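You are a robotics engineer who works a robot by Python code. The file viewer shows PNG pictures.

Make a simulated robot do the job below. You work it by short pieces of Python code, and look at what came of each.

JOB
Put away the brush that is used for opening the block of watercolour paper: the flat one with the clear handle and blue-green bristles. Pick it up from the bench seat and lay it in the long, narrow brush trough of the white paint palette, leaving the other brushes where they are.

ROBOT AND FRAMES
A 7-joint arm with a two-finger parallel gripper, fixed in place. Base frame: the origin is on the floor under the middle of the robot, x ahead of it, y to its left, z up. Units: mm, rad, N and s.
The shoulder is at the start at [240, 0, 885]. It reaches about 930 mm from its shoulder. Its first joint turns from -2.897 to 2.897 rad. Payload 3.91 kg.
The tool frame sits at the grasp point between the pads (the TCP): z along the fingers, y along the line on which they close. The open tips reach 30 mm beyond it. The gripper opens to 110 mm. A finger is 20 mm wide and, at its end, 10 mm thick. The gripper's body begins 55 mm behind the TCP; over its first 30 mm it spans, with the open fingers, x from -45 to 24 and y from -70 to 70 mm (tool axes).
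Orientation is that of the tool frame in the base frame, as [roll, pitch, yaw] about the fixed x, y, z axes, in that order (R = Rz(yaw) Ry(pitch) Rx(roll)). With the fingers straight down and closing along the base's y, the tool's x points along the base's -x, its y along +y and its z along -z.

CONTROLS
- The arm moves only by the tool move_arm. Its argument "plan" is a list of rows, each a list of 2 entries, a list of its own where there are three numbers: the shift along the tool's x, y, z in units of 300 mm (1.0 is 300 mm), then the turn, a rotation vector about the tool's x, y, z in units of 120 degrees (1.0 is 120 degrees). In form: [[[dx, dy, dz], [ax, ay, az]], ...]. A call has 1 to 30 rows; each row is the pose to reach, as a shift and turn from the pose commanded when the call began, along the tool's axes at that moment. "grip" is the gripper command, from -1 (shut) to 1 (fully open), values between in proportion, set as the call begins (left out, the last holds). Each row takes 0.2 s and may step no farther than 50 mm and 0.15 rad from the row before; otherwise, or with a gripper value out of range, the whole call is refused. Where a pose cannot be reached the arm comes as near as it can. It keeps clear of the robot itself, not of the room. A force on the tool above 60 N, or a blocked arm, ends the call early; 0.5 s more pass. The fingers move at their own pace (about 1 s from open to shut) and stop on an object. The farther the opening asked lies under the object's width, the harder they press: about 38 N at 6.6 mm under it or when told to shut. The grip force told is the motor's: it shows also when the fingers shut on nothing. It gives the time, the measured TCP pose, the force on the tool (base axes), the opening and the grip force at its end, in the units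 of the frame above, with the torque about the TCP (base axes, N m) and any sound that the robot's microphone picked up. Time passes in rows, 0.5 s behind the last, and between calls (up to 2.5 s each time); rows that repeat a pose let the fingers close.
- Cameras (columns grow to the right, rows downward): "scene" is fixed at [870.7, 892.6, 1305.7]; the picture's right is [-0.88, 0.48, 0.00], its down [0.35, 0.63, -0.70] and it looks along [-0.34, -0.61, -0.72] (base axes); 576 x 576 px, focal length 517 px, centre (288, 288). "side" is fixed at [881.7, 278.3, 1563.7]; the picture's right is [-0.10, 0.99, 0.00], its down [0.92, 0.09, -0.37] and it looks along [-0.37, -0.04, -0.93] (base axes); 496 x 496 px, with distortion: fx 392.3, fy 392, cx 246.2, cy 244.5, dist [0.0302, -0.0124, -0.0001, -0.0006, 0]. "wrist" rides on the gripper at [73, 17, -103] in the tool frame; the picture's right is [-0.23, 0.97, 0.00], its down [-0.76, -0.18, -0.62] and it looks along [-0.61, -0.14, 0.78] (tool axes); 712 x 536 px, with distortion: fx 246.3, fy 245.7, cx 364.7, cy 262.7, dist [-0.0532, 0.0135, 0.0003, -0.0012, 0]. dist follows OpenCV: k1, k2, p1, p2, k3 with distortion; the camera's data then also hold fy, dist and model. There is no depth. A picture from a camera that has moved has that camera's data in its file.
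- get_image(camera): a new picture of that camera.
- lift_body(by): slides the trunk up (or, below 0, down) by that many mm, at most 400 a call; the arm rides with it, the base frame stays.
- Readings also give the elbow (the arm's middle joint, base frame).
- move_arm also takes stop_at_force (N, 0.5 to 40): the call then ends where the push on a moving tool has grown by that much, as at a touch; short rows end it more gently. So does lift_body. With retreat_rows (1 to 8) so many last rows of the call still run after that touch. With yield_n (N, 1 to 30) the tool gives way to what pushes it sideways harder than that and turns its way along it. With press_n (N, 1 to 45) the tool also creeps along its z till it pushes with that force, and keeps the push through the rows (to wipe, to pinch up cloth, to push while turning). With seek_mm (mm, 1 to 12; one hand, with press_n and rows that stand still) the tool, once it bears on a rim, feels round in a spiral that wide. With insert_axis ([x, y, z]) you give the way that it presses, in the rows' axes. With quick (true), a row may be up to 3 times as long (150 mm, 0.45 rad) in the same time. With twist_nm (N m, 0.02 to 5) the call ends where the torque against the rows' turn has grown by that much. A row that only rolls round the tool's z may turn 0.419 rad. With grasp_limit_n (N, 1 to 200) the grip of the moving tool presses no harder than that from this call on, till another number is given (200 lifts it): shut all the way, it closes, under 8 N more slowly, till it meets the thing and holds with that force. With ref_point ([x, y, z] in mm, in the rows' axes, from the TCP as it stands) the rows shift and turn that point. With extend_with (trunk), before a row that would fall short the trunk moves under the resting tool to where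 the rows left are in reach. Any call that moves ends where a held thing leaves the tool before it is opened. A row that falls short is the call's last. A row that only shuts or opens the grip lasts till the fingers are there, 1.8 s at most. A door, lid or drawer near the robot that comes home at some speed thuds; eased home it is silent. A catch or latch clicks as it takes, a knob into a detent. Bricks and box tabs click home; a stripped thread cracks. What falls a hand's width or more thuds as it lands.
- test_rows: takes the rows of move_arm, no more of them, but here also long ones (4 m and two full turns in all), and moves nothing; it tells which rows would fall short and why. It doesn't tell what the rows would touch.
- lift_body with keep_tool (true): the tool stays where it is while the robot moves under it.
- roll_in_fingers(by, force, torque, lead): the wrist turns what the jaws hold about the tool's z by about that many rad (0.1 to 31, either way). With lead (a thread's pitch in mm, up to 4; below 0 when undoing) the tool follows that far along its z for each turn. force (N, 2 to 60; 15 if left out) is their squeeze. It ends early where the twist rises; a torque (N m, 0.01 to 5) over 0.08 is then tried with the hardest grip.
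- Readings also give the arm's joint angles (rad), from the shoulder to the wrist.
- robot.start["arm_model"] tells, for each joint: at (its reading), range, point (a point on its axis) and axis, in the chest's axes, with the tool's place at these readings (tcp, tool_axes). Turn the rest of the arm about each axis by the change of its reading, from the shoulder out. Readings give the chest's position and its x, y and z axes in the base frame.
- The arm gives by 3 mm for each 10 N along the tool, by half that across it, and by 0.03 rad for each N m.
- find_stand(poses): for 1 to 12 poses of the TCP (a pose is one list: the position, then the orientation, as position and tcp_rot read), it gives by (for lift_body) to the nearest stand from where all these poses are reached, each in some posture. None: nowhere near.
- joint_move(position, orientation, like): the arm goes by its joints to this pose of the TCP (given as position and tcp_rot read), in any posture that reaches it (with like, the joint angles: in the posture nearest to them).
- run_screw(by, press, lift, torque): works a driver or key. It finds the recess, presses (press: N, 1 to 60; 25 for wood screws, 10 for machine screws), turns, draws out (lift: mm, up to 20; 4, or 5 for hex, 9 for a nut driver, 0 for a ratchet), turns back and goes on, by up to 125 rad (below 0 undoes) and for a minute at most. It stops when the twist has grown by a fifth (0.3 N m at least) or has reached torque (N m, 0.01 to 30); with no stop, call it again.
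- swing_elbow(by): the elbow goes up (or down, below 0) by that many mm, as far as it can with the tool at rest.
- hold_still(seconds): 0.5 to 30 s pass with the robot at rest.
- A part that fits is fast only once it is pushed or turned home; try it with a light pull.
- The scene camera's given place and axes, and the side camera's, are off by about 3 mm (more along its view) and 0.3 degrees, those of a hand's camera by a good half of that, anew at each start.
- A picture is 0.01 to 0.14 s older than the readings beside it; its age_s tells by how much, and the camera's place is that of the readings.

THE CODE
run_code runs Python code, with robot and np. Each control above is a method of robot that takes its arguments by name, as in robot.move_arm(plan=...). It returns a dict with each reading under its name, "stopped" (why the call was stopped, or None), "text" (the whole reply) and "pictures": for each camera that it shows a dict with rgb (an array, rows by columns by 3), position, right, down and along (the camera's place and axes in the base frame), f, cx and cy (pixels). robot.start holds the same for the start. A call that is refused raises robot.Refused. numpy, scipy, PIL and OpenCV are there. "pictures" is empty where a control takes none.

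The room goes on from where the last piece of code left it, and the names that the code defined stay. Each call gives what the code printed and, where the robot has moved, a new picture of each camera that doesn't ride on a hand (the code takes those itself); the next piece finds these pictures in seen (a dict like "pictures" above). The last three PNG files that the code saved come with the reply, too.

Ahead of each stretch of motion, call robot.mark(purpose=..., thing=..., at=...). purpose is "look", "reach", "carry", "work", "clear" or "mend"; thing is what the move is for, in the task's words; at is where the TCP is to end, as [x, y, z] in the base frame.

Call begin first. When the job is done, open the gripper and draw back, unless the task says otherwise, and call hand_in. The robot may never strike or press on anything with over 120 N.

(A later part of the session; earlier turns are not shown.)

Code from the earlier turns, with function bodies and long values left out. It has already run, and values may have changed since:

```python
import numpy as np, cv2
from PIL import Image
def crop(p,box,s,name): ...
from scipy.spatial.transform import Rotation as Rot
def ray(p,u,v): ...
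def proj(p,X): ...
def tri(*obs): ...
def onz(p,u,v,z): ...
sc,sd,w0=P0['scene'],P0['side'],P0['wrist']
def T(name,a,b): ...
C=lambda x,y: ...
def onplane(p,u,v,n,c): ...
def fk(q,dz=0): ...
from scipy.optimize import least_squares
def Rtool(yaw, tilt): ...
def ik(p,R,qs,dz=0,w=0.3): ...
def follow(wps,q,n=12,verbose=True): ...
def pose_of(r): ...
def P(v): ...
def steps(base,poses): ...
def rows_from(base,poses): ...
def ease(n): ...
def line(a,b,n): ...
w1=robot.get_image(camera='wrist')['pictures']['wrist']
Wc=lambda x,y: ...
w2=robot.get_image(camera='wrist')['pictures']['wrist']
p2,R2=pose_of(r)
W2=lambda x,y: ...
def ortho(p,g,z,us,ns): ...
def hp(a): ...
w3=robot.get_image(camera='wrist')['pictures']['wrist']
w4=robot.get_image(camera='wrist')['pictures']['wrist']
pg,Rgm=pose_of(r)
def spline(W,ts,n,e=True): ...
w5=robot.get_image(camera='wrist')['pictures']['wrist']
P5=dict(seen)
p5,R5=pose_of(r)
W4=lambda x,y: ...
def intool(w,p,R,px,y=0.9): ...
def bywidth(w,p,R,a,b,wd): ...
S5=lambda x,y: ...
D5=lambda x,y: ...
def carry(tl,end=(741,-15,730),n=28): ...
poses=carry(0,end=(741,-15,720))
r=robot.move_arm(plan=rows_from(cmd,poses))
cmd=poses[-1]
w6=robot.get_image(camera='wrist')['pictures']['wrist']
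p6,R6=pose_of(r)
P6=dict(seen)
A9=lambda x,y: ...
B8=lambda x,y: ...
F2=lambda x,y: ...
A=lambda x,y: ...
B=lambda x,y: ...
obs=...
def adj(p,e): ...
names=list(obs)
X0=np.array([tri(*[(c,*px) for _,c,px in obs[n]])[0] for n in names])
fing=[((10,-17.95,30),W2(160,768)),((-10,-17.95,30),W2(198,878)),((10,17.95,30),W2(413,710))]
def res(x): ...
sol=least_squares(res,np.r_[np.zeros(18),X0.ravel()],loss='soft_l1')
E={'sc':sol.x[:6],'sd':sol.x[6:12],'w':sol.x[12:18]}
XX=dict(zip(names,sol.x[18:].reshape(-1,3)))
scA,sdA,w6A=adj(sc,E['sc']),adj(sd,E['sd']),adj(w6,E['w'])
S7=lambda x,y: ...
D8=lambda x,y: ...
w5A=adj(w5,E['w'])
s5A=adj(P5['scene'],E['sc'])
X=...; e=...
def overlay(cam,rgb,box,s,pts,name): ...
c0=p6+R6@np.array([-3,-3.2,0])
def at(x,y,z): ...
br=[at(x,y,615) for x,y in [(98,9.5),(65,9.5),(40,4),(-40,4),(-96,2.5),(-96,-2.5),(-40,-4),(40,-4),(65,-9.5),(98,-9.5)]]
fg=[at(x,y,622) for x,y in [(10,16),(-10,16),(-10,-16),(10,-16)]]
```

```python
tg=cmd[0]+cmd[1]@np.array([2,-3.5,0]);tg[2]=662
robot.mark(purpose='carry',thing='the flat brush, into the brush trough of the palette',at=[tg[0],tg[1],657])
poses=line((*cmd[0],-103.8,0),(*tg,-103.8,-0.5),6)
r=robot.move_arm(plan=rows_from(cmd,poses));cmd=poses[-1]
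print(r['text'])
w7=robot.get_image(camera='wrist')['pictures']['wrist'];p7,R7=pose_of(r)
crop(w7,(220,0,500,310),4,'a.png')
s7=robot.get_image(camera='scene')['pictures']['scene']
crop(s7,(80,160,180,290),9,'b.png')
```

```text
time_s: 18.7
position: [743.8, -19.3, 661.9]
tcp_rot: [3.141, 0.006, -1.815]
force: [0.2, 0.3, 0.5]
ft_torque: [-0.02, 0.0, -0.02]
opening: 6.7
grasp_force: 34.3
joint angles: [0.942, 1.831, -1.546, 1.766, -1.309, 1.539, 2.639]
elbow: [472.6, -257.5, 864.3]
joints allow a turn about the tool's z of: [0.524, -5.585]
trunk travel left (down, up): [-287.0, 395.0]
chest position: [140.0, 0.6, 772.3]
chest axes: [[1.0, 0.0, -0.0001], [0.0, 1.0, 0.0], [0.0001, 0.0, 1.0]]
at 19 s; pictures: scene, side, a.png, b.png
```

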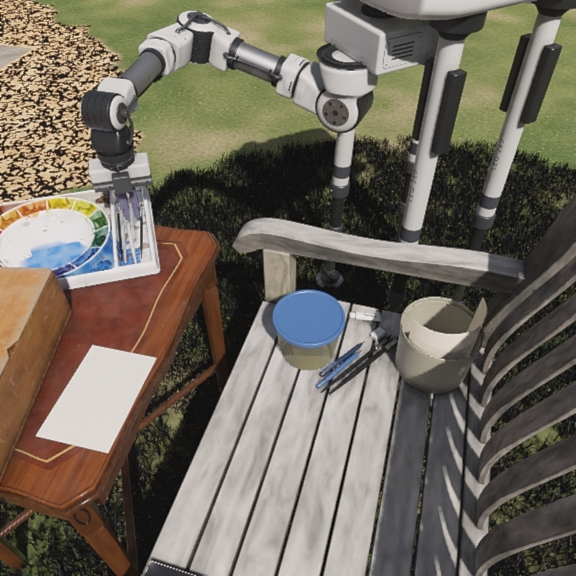

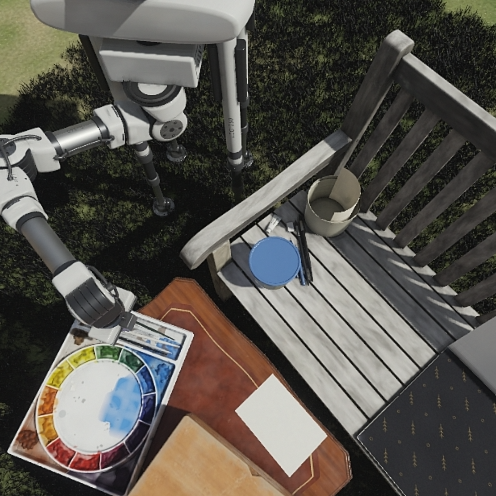

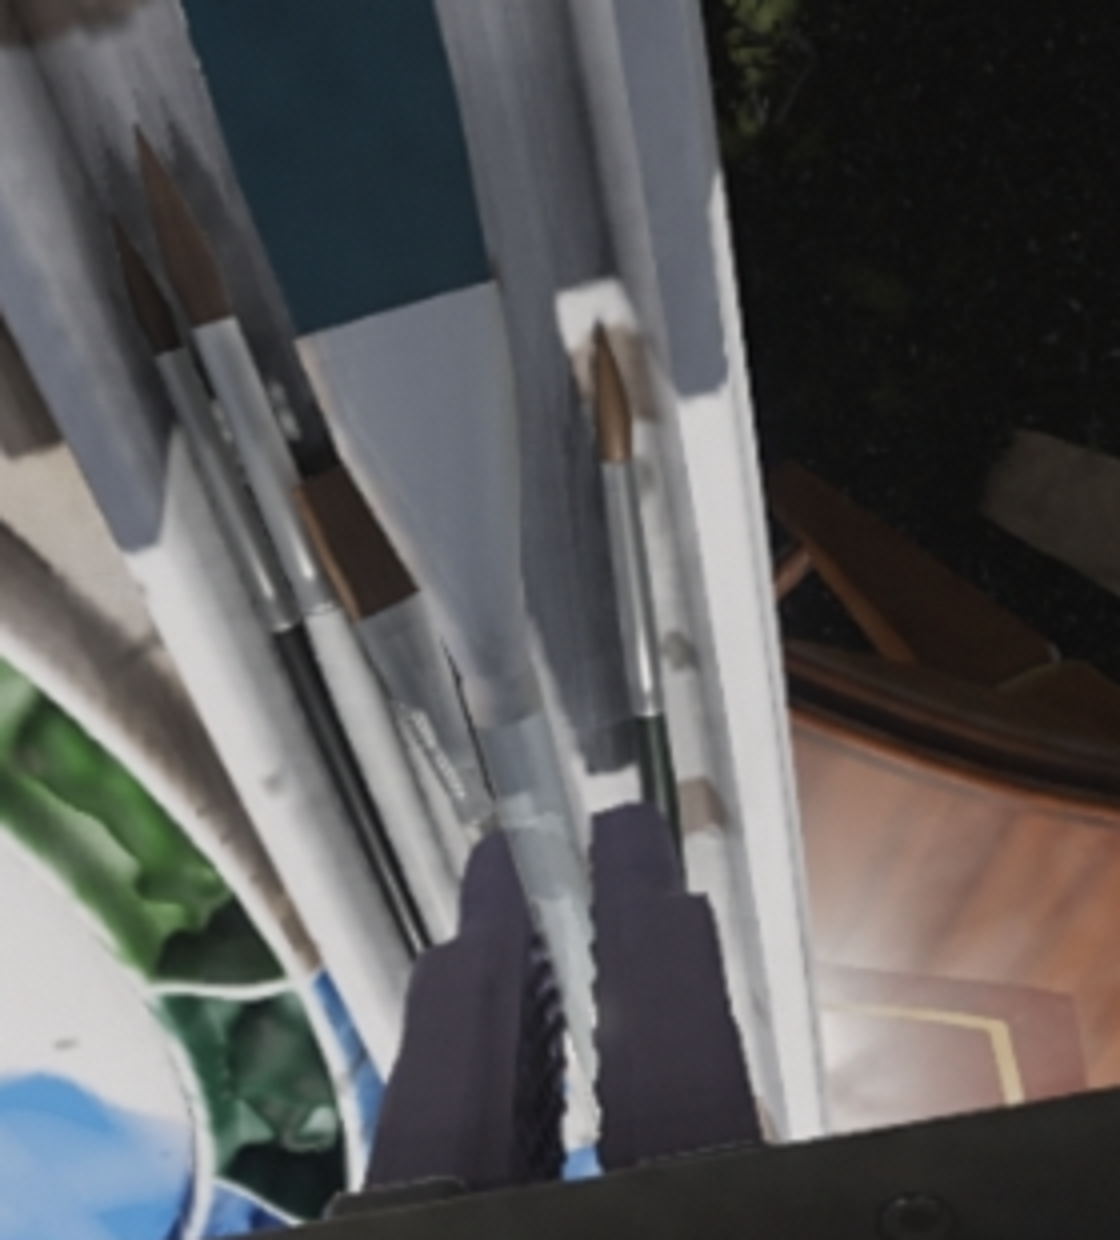

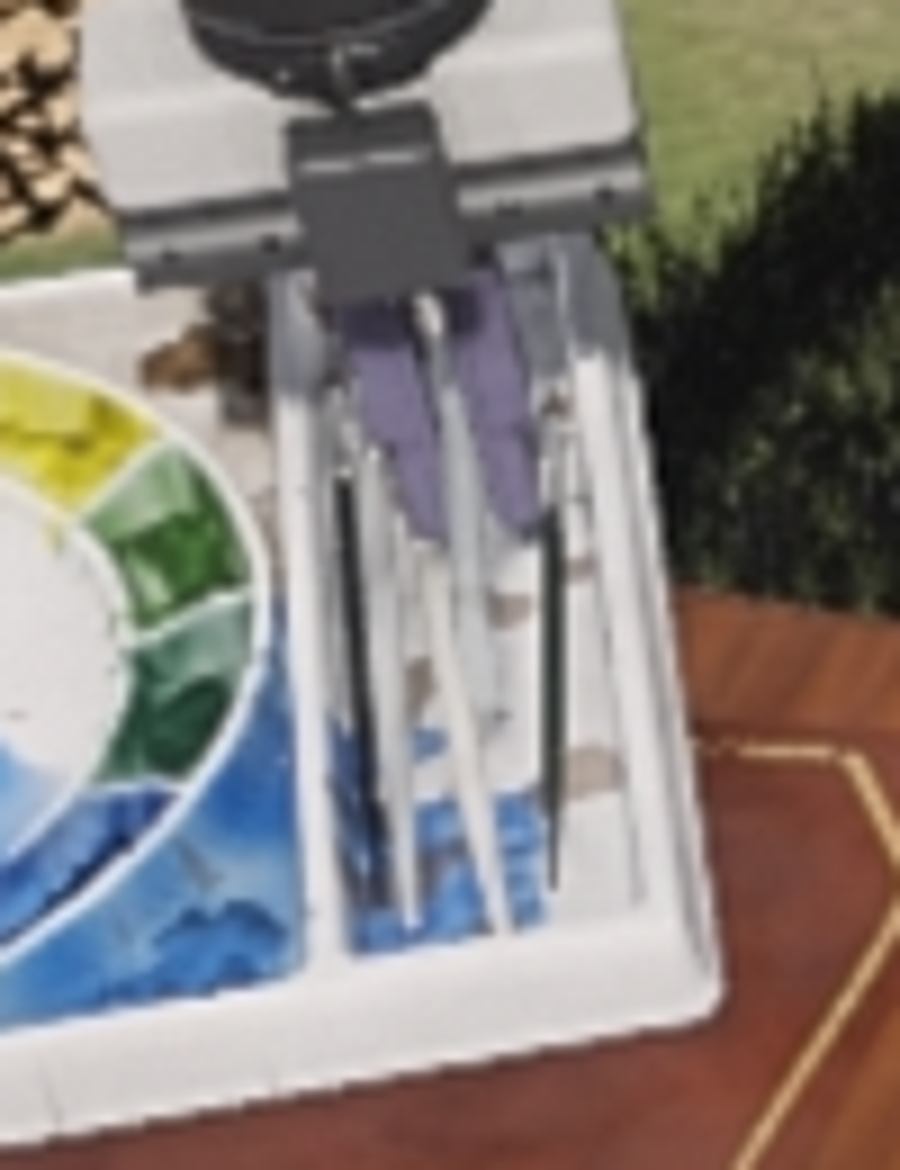

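```python
W7=lambda x,y:(220+x/4,y/4)
for n,px in {'green ferr':(652,716),'green brist':(617,461),'black ferr':(289,628),'white brist':(358,545),'stain2':(697,805),'gg in':(152,990),'gg out':(300,988),'gold0':(1003,1022)}.items():
    obs[n].append(('w',w7,W7(*px)))
obs['white fb']=[('w',w7,W7(388,606)),('sc',sc,A9(498,372)),('sd',sd,B8(376,340))]
obs['black fb']=[('w',w7,W7(174,353)),('w',w6,W4(180,330))]
names=list(obs);X0=np.array([tri(*[(c,*px) for _,c,px in obs[n]])[0] for n in names])
res0=res
def res2(x):
    E={'sc':x[:6],'sd':x[6:12],'w':x[12:18]};X=x[18:].reshape(-1,3)
    o=list(res0(x))
    o+=list((proj(adj(sc,E['sc']),p6+R6@np.array([-10,13.35,30]))[0]-S7(460,536))/0.7)
    o+=list((proj(adj(sc,E['sc']),p7+R7@np.array([-10,13.35,30]))[0]-(80+540/9,160+533/9))/0.7)
    o+=list((proj(adj(sc,E['sc']),p7+R7@np.array([-10,-13.35,30]))[0]-(80+415/9,160+545/9))/0.7)
    o+=[(X[names.index('b ferr0')][2]-425)/1.5]
    return np.array(o)
sol=least_squares(res2,np.r_[np.zeros(18),X0.ravel()],loss='soft_l1')
E={'sc':sol.x[:6],'sd':sol.x[6:12],'w':sol.x[12:18]};print(E,np.sqrt(np.mean(sol.fun**2)))
XX=dict(zip(names,sol.x[18:].reshape(-1,3)))
for n in names:
    if not n.startswith('b '): print(n,XX[n],'tool',R7.T@(XX[n]-p7))
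```

```text
{'sc': array([ 0.72, -0.02, -6.44,  0.02, -0.17, -0.22]), 'sd': array([-1.37, -0.39, -5.2 ,  0.1 ,  0.  ,  0.11]), 'w': array([0.09, 2.32, 0.97, 0.31, 0.02, 0.07])} 0.6071011030440996
green ferr [723.92 -30.9  617.69] tool [16.32 16.46 44.12]
green brist [713.31 -63.83 618.58] tool [50.84 18.79 43.03]
black ferr [764.73 -66.4  616.41] tool [ 40.91 -31.72  45.23]
gold0 [687.67  68.61 599.87] tool [-71.35  75.68  62.5 ]
gold1 [690.77 116.54 598.92] tool [-118.61   84.27   63.74]
gg out [795.62 -19.32 626.45] tool [-12.3  -50.31  35.5 ]
gg in [824.95 -27.52 618.46] tool [-11.38 -80.75  43.46]
yg out [799.45 -85.98 628.74] tool [ 51.44 -70.14  32.81]
yg in [826.17 -77.9  618.28] tool [ 37.21 -94.12  43.34]
gb out [828.32  37.26 624.26] tool [-75.09 -68.36  38.05]
gb in [847.9   17.44 617.61] tool [-60.56 -92.15  44.59]
stain [743.43  -5.14 612.18] tool [-13.36   3.76  49.81]
stain2 [723.95 -11.97 612.27] tool [-2.02 21.   49.66]
green tip [764.5   93.05 611.43] tool [-113.71    7.05   51.16]
white tip [779.38 108.95 619.47] tool [-132.79   -3.54   43.22]
white ferr [755.86 -28.43 622.04] tool [  6.18 -13.94  39.81]
white brist [748.85 -71.09 618.52] tool [ 49.29 -17.45  43.07]
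spot [721.78 -90.36 613.91] tool [74.56  4.15 47.54]
grey tip [795.46  91.09 612.11] tool [-119.3   -23.47   50.49]
far corner [ 684.36 -129.29  632.36] tool [121.28  31.07  28.83]
div far [ 757.82 -142.09  627.89] tool [115.96 -43.31  33.29]
div near [816.13 105.76 621.95] tool [-138.59  -39.97   40.76]
white fb [750.04 -62.46 617.89] tool [ 40.64 -16.51  43.75]
black fb [ 759.74 -101.2   608.02] tool [ 75.93 -35.3   53.41]
at 19 s; pictures: none, as the robot has not moved
```

```python
tg=cmd[0]+cmd[1]@np.array([0,1.0,0]);tg[2]=655
poses=line((*cmd[0],-103.8,-0.5),(*tg,-103.8,-0.5),3)
r=robot.move_arm(plan=rows_from(cmd,poses),stop_at_force=2);cmd=poses[-1]
print(r['text'])
w8=robot.get_image(camera='wrist')['pictures']['wrist'];p8,R8=pose_of(r)
crop(w8,(220,0,500,310),4,'a.png')
s8=robot.get_image(camera='scene')['pictures']['scene']
crop(s8,(80,160,180,290),9,'b.png')
```

```text
time_s: 19.6
position: [742.0, -18.6, 653.7]
tcp_rot: [-3.14, 0.006, -1.815]
force: [-0.2, 0.6, -0.3]
ft_torque: [-0.01, -0.03, 0.01]
opening: 6.7
grasp_force: 34.5
joint angles: [0.944, 1.824, -1.555, 1.775, -1.319, 1.529, 2.642]
elbow: [473.0, -260.3, 860.7]
joints allow a turn about the tool's z of: [0.524, -5.585]
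trunk travel left (down, up): [-287.0, 395.0]
chest position: [140.0, 0.6, 772.3]
chest axes: [[1.0, 0.0, 0.0], [0.0, 1.0, 0.0], [0.0, 0.0, 1.0]]
at 20 s; pictures: scene, side, a.png, b.png
```

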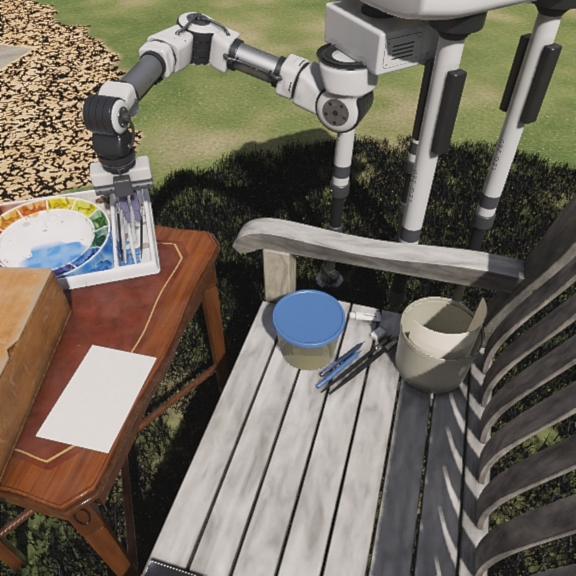

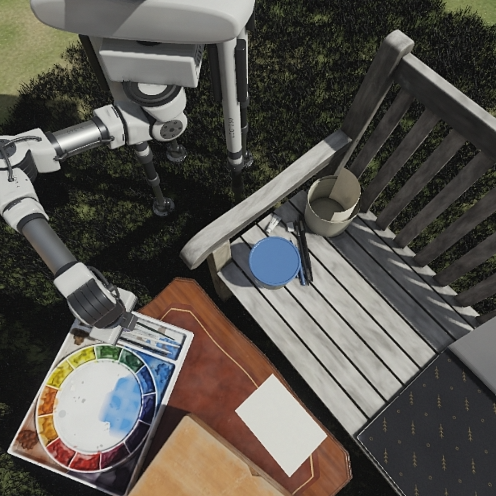

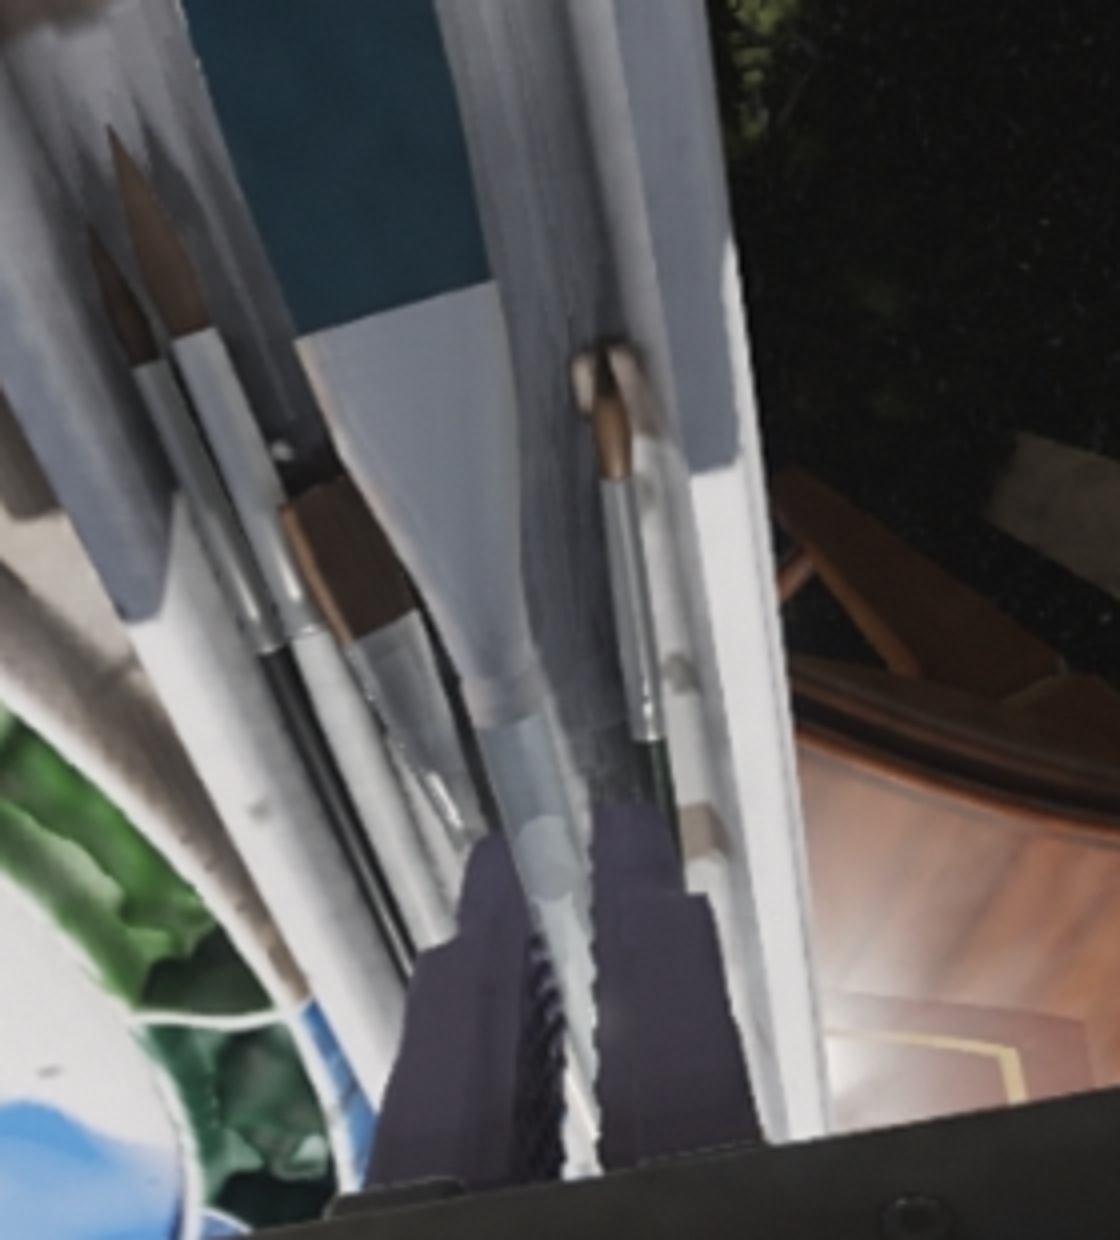

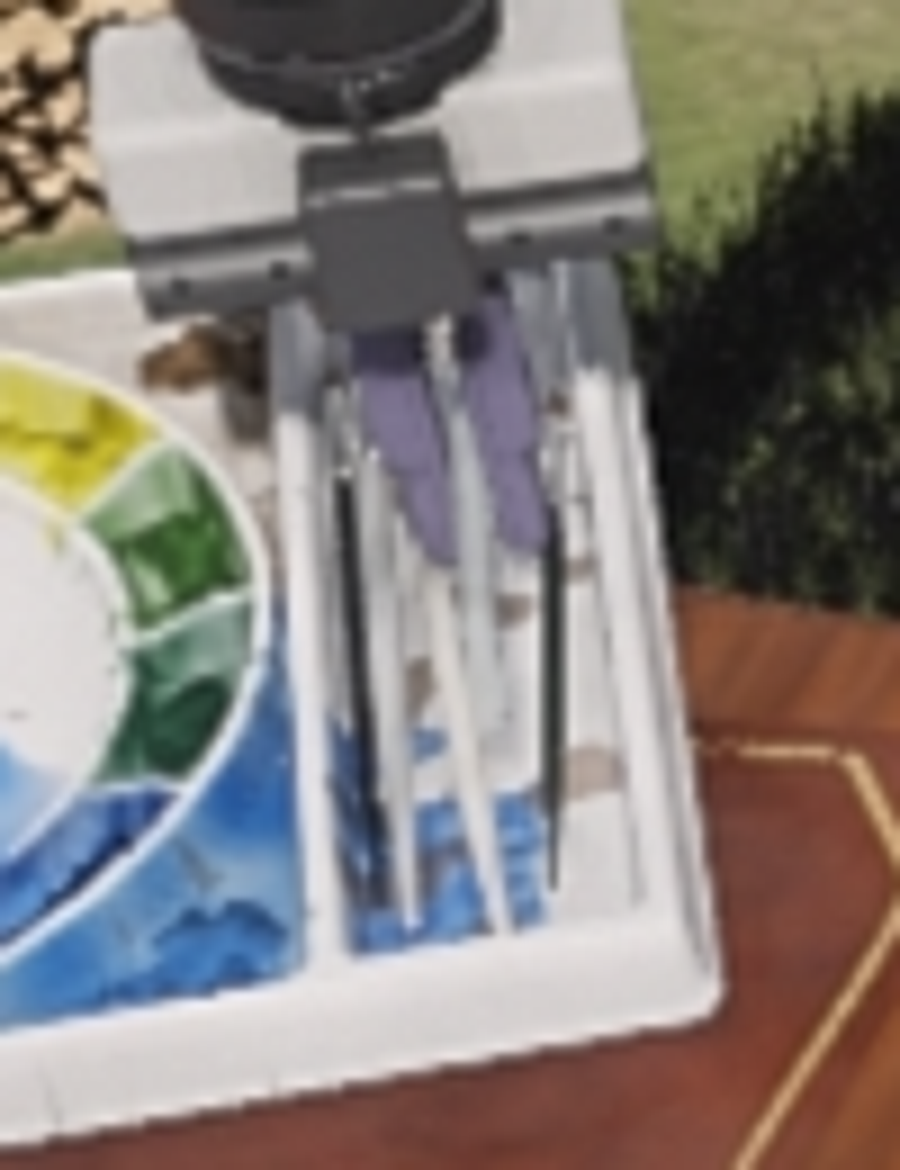

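```python
robot.mark(purpose='clear',thing='the flat brush in the brush trough',at=[float(cmd[0][0]),float(cmd[0][1]),770])
r=robot.move_arm(plan=[[[0,0,0],[0,0,0]]],grip=-0.79)
print(r['text'])
w9=robot.get_image(camera='wrist')['pictures']['wrist']
crop(w9,(220,0,500,310),4,'a.png')
s9=robot.get_image(camera='scene')['pictures']['scene']
crop(s9,(80,160,180,290),9,'b.png')
```

```text
time_s: 20.4
position: [741.9, -18.6, 653.7]
tcp_rot: [-3.14, 0.006, -1.815]
force: [0.1, 0.2, 0.5]
mean force: [0.01, 0.21, -0.35]
ft_torque: [0.02, 0.02, 0.01]
opening: 11.8
grasp_force: 0.0
joint angles: [0.944, 1.824, -1.555, 1.775, -1.319, 1.529, 2.642]
elbow: [473.0, -260.3, 860.7]
joints allow a turn about the tool's z of: [0.524, -5.585]
trunk travel left (down, up): [-287.0, 395.0]
chest position: [140.0, 0.6, 772.3]
chest axes: [[1.0, 0.0, 0.0], [0.0, 1.0, 0.0], [0.0, 0.0, 1.0]]
at 20 s; pictures: scene, side, a.png, b.png
```

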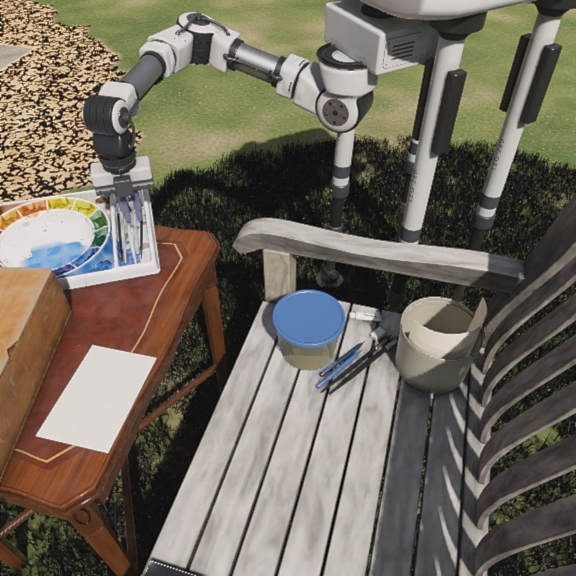

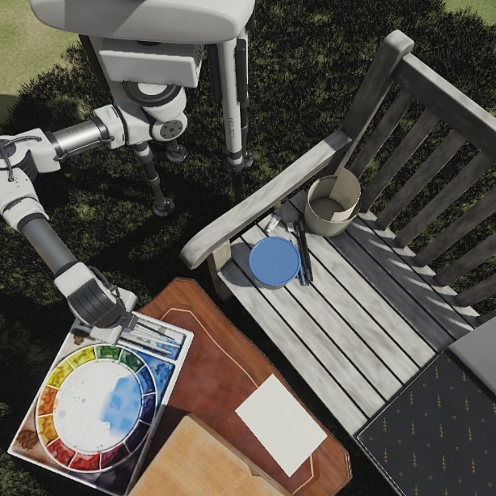

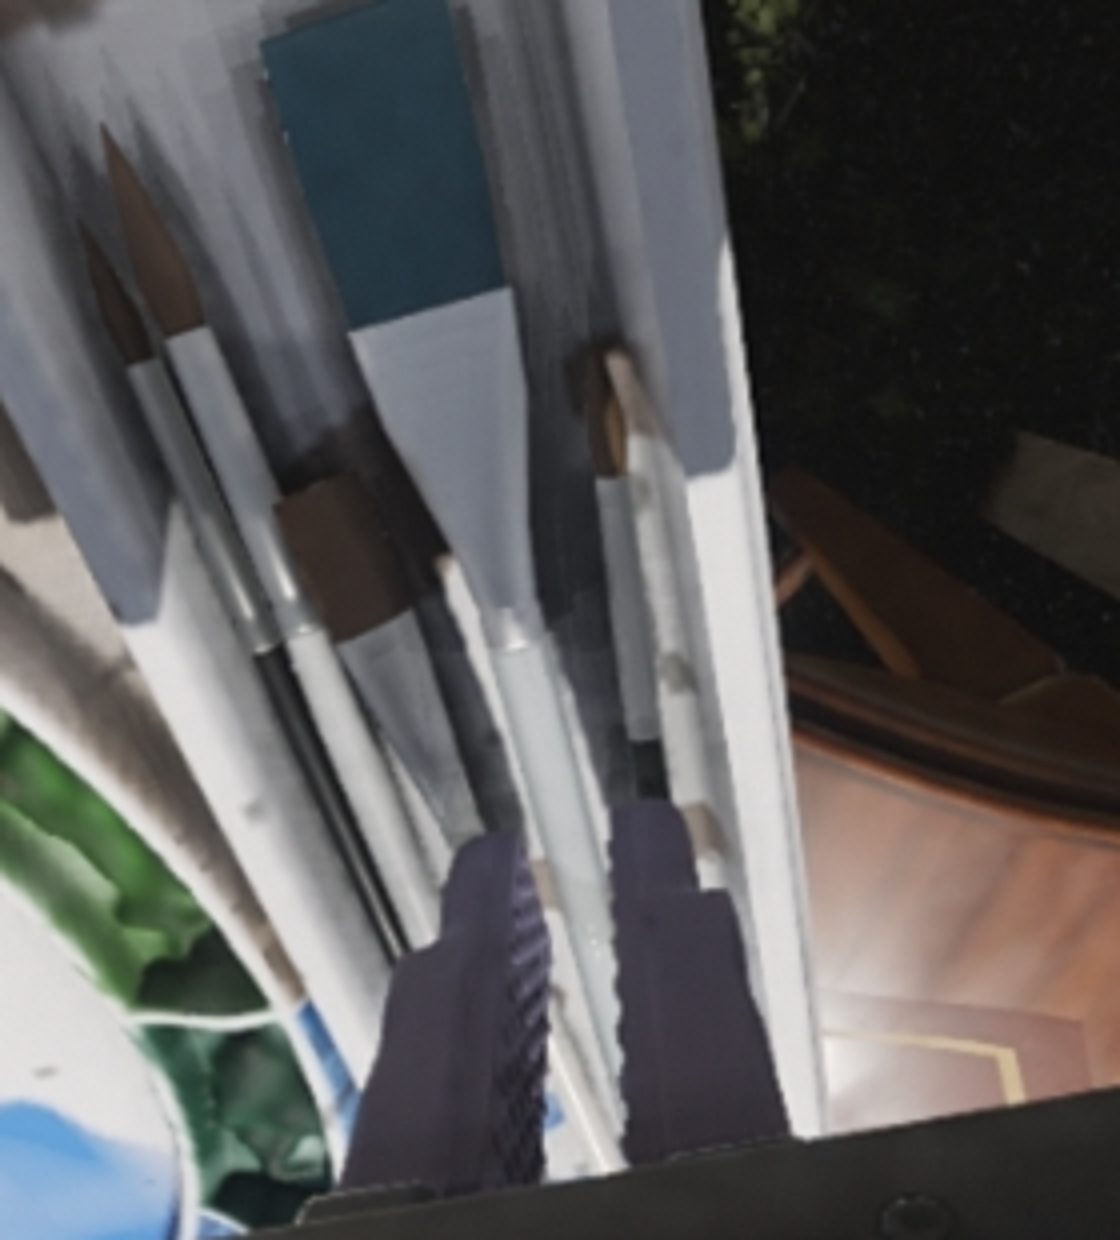

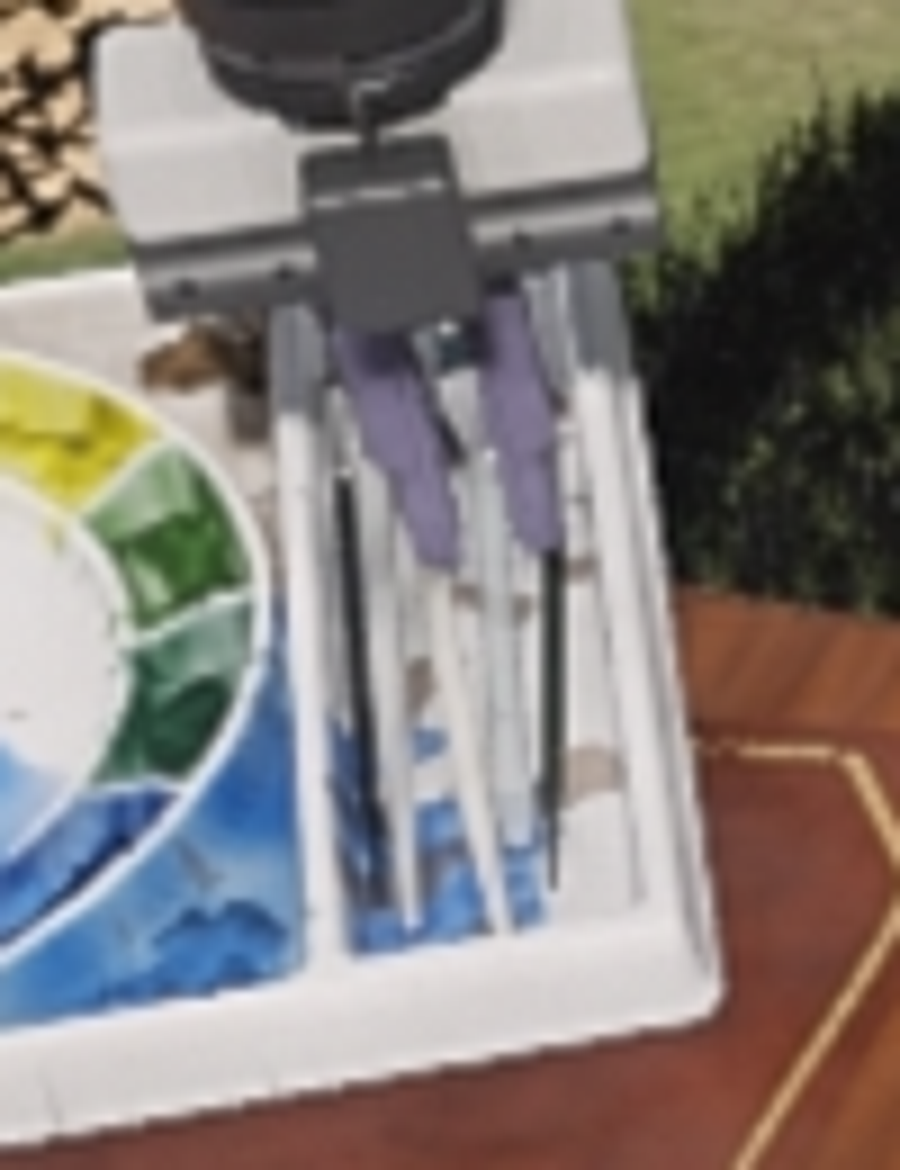

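```python
c=cmd[0];end=np.array([c[0]-25,c[1]-5,800])
robot.mark(purpose='clear',thing='the flat brush in the brush trough',at=end.tolist())
poses=[P((c[0],c[1],c[2]+10,-103.8,-0.5)),P((c[0],c[1],c[2]+30,-103.8,-0.5))]
r=robot.move_arm(plan=rows_from(cmd,poses));cmd=poses[-1]
poses=line((*cmd[0],-103.8,-0.5),(*end,-103.8,0),5)
r=robot.move_arm(plan=rows_from(cmd,poses),grip=1);cmd=poses[-1]
print(r['text'])
wf=robot.get_image(camera='wrist')['pictures']['wrist']
crop(wf,(220,40,500,310),4,'a.png')
sf=robot.get_image(camera='scene')['pictures']['scene']
a=Image.fromarray(sc['rgb']).crop((80,170,180,290)).resize((700,840),Image.BICUBIC);b=Image.fromarray(sf['rgb']).crop((80,170,180,290)).resize((700,840),Image.BICUBIC)
Image.fromarray(np.hstack([np.array(a),np.array(b)])).save('b.png')
Image.fromarray(np.clip(np.abs(sf['rgb'].astype(int)-sc['rgb'])*3,0,255).astype(np.uint8)).resize((1152,1152)).save('c.png')
```

```text
time_s: 22.8
position: [716.7, -24.4, 799.4]
tcp_rot: [-3.139, -0.001, -1.815]
force: [-0.1, 0.1, -0.3]
ft_torque: [0.02, -0.01, -0.01]
opening: 110.3
grasp_force: 0.2
joint angles: [0.993, 2.0, -1.332, 1.693, -1.112, 1.735, 2.606]
elbow: [446.8, -251.6, 928.3]
joints allow a turn about the tool's z of: [0.349, -5.585]
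trunk travel left (down, up): [-287.0, 395.0]
chest position: [140.8, -0.7, 773.7]
chest axes: [[1.0, 0.0, -0.0001], [0.0, 1.0, 0.0001], [0.0001, -0.0001, 1.0]]
at 23 s; pictures: scene, side, a.png, b.png, c.png
```

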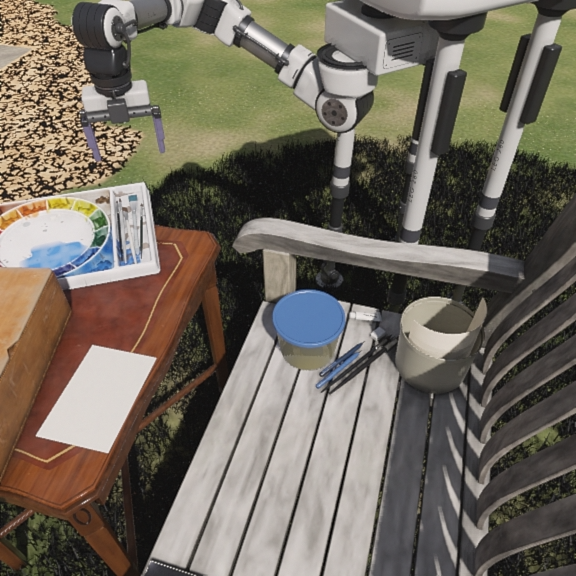

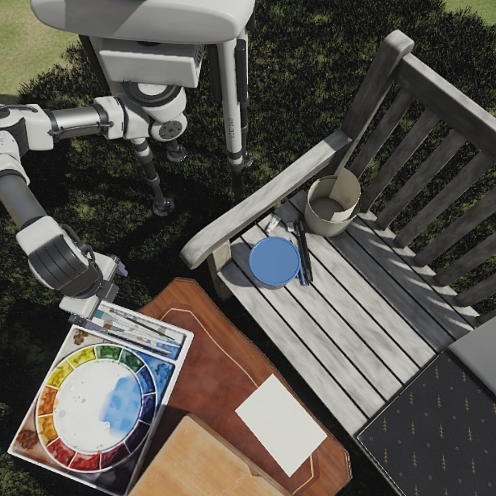

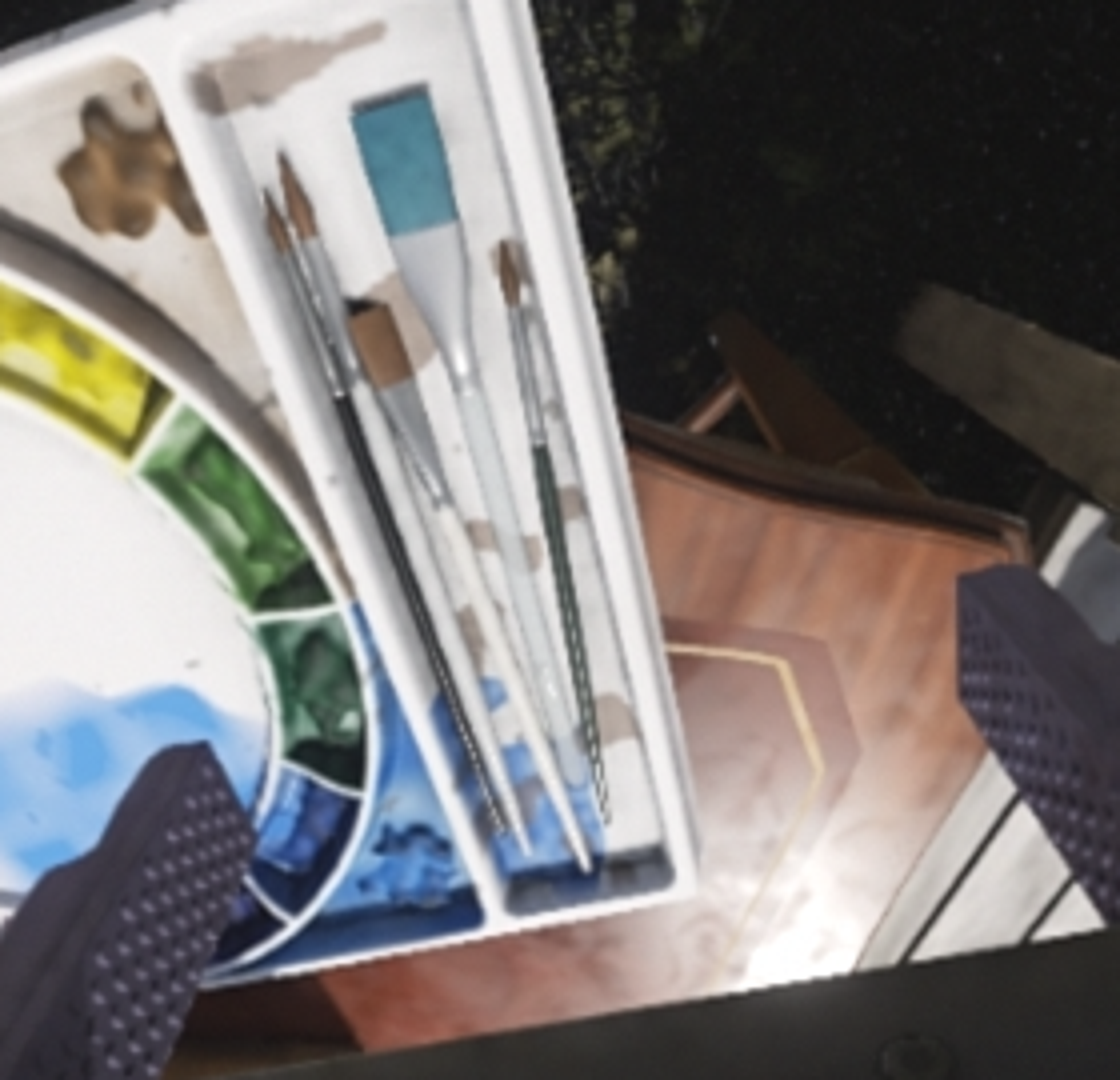

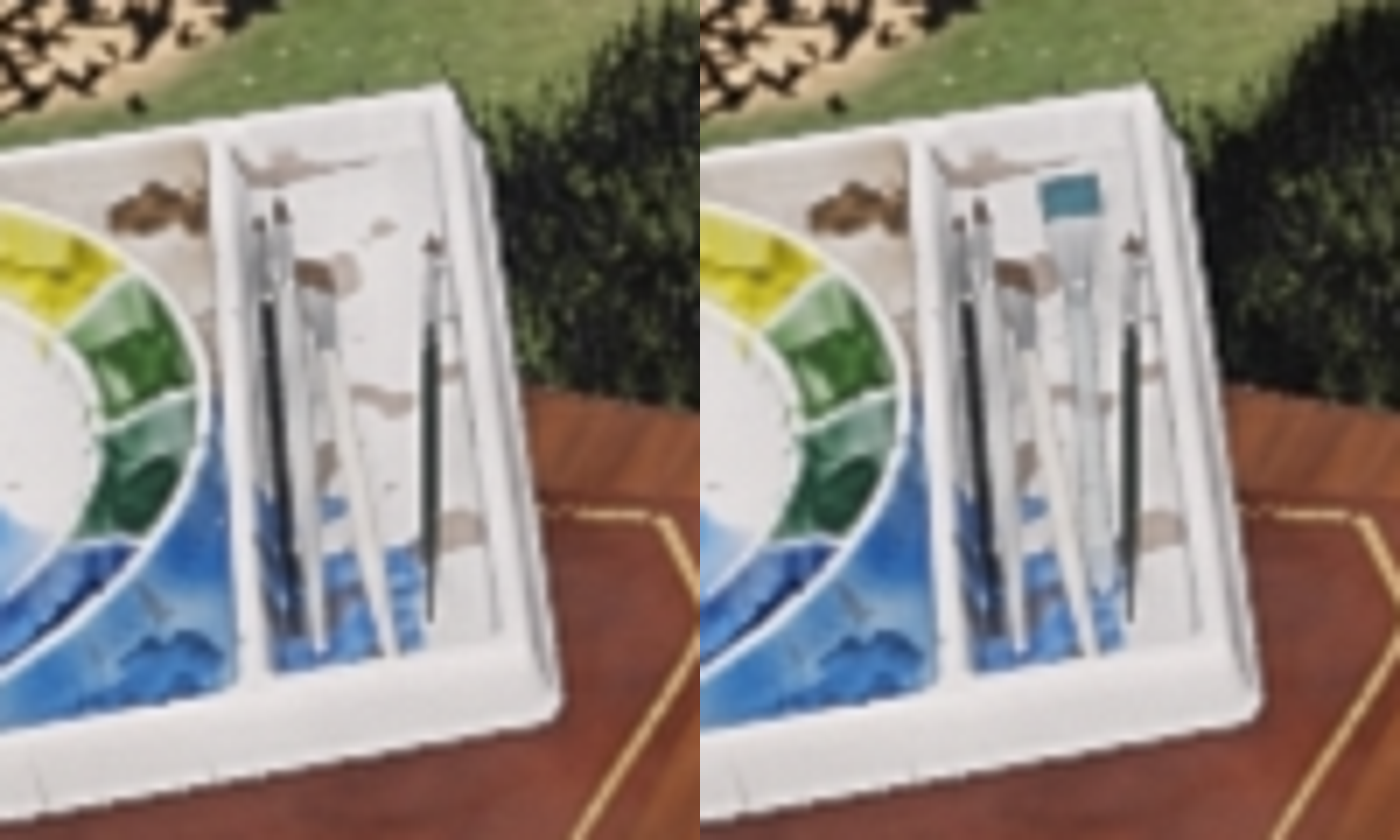

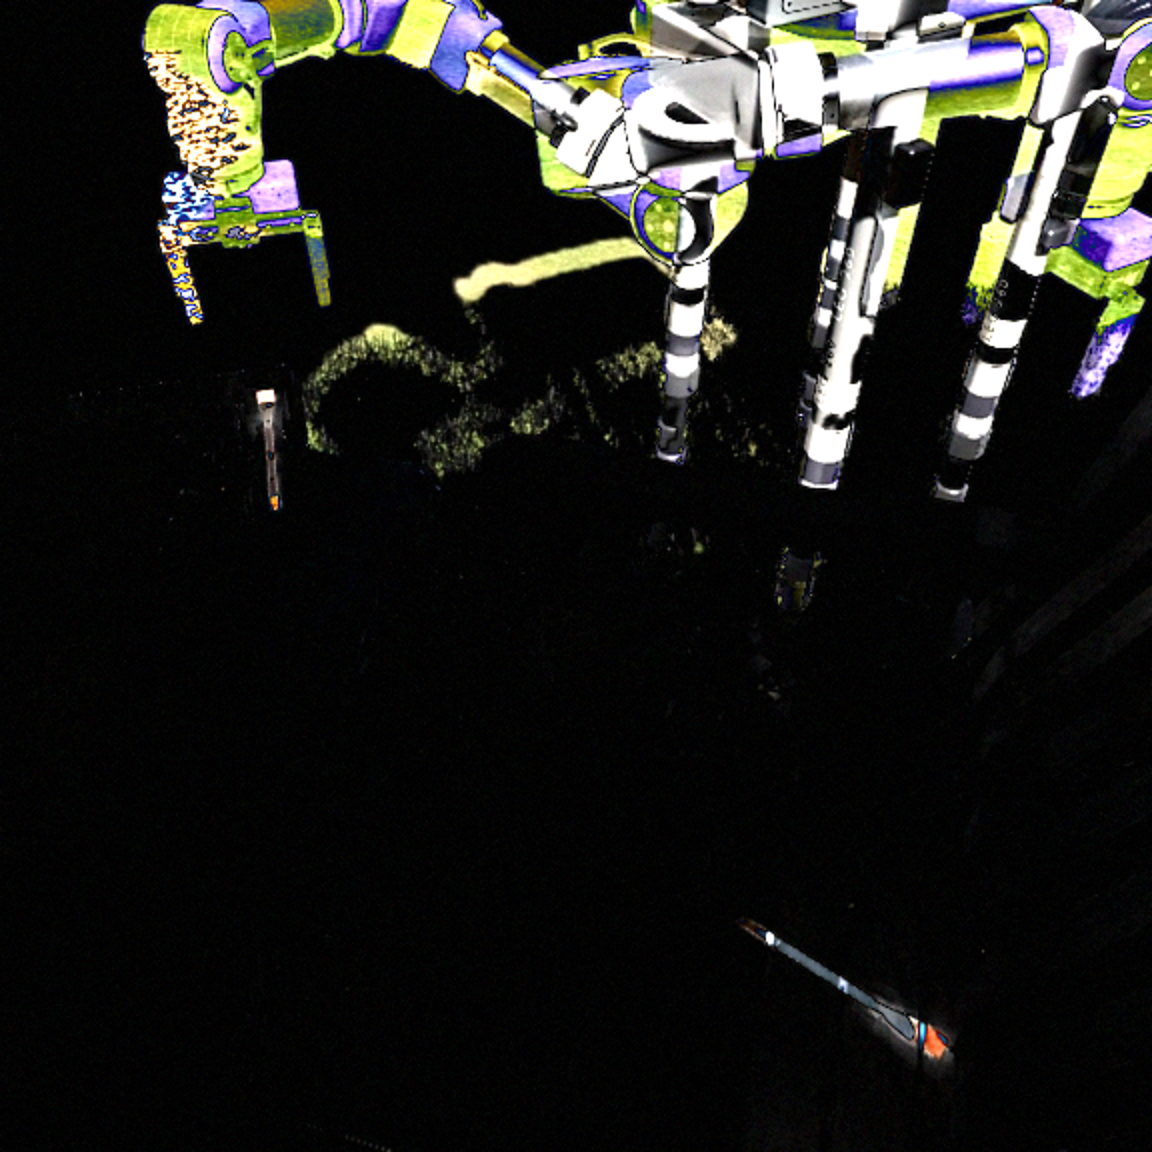

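Request:
hand_in()

```text
Handed in.
```

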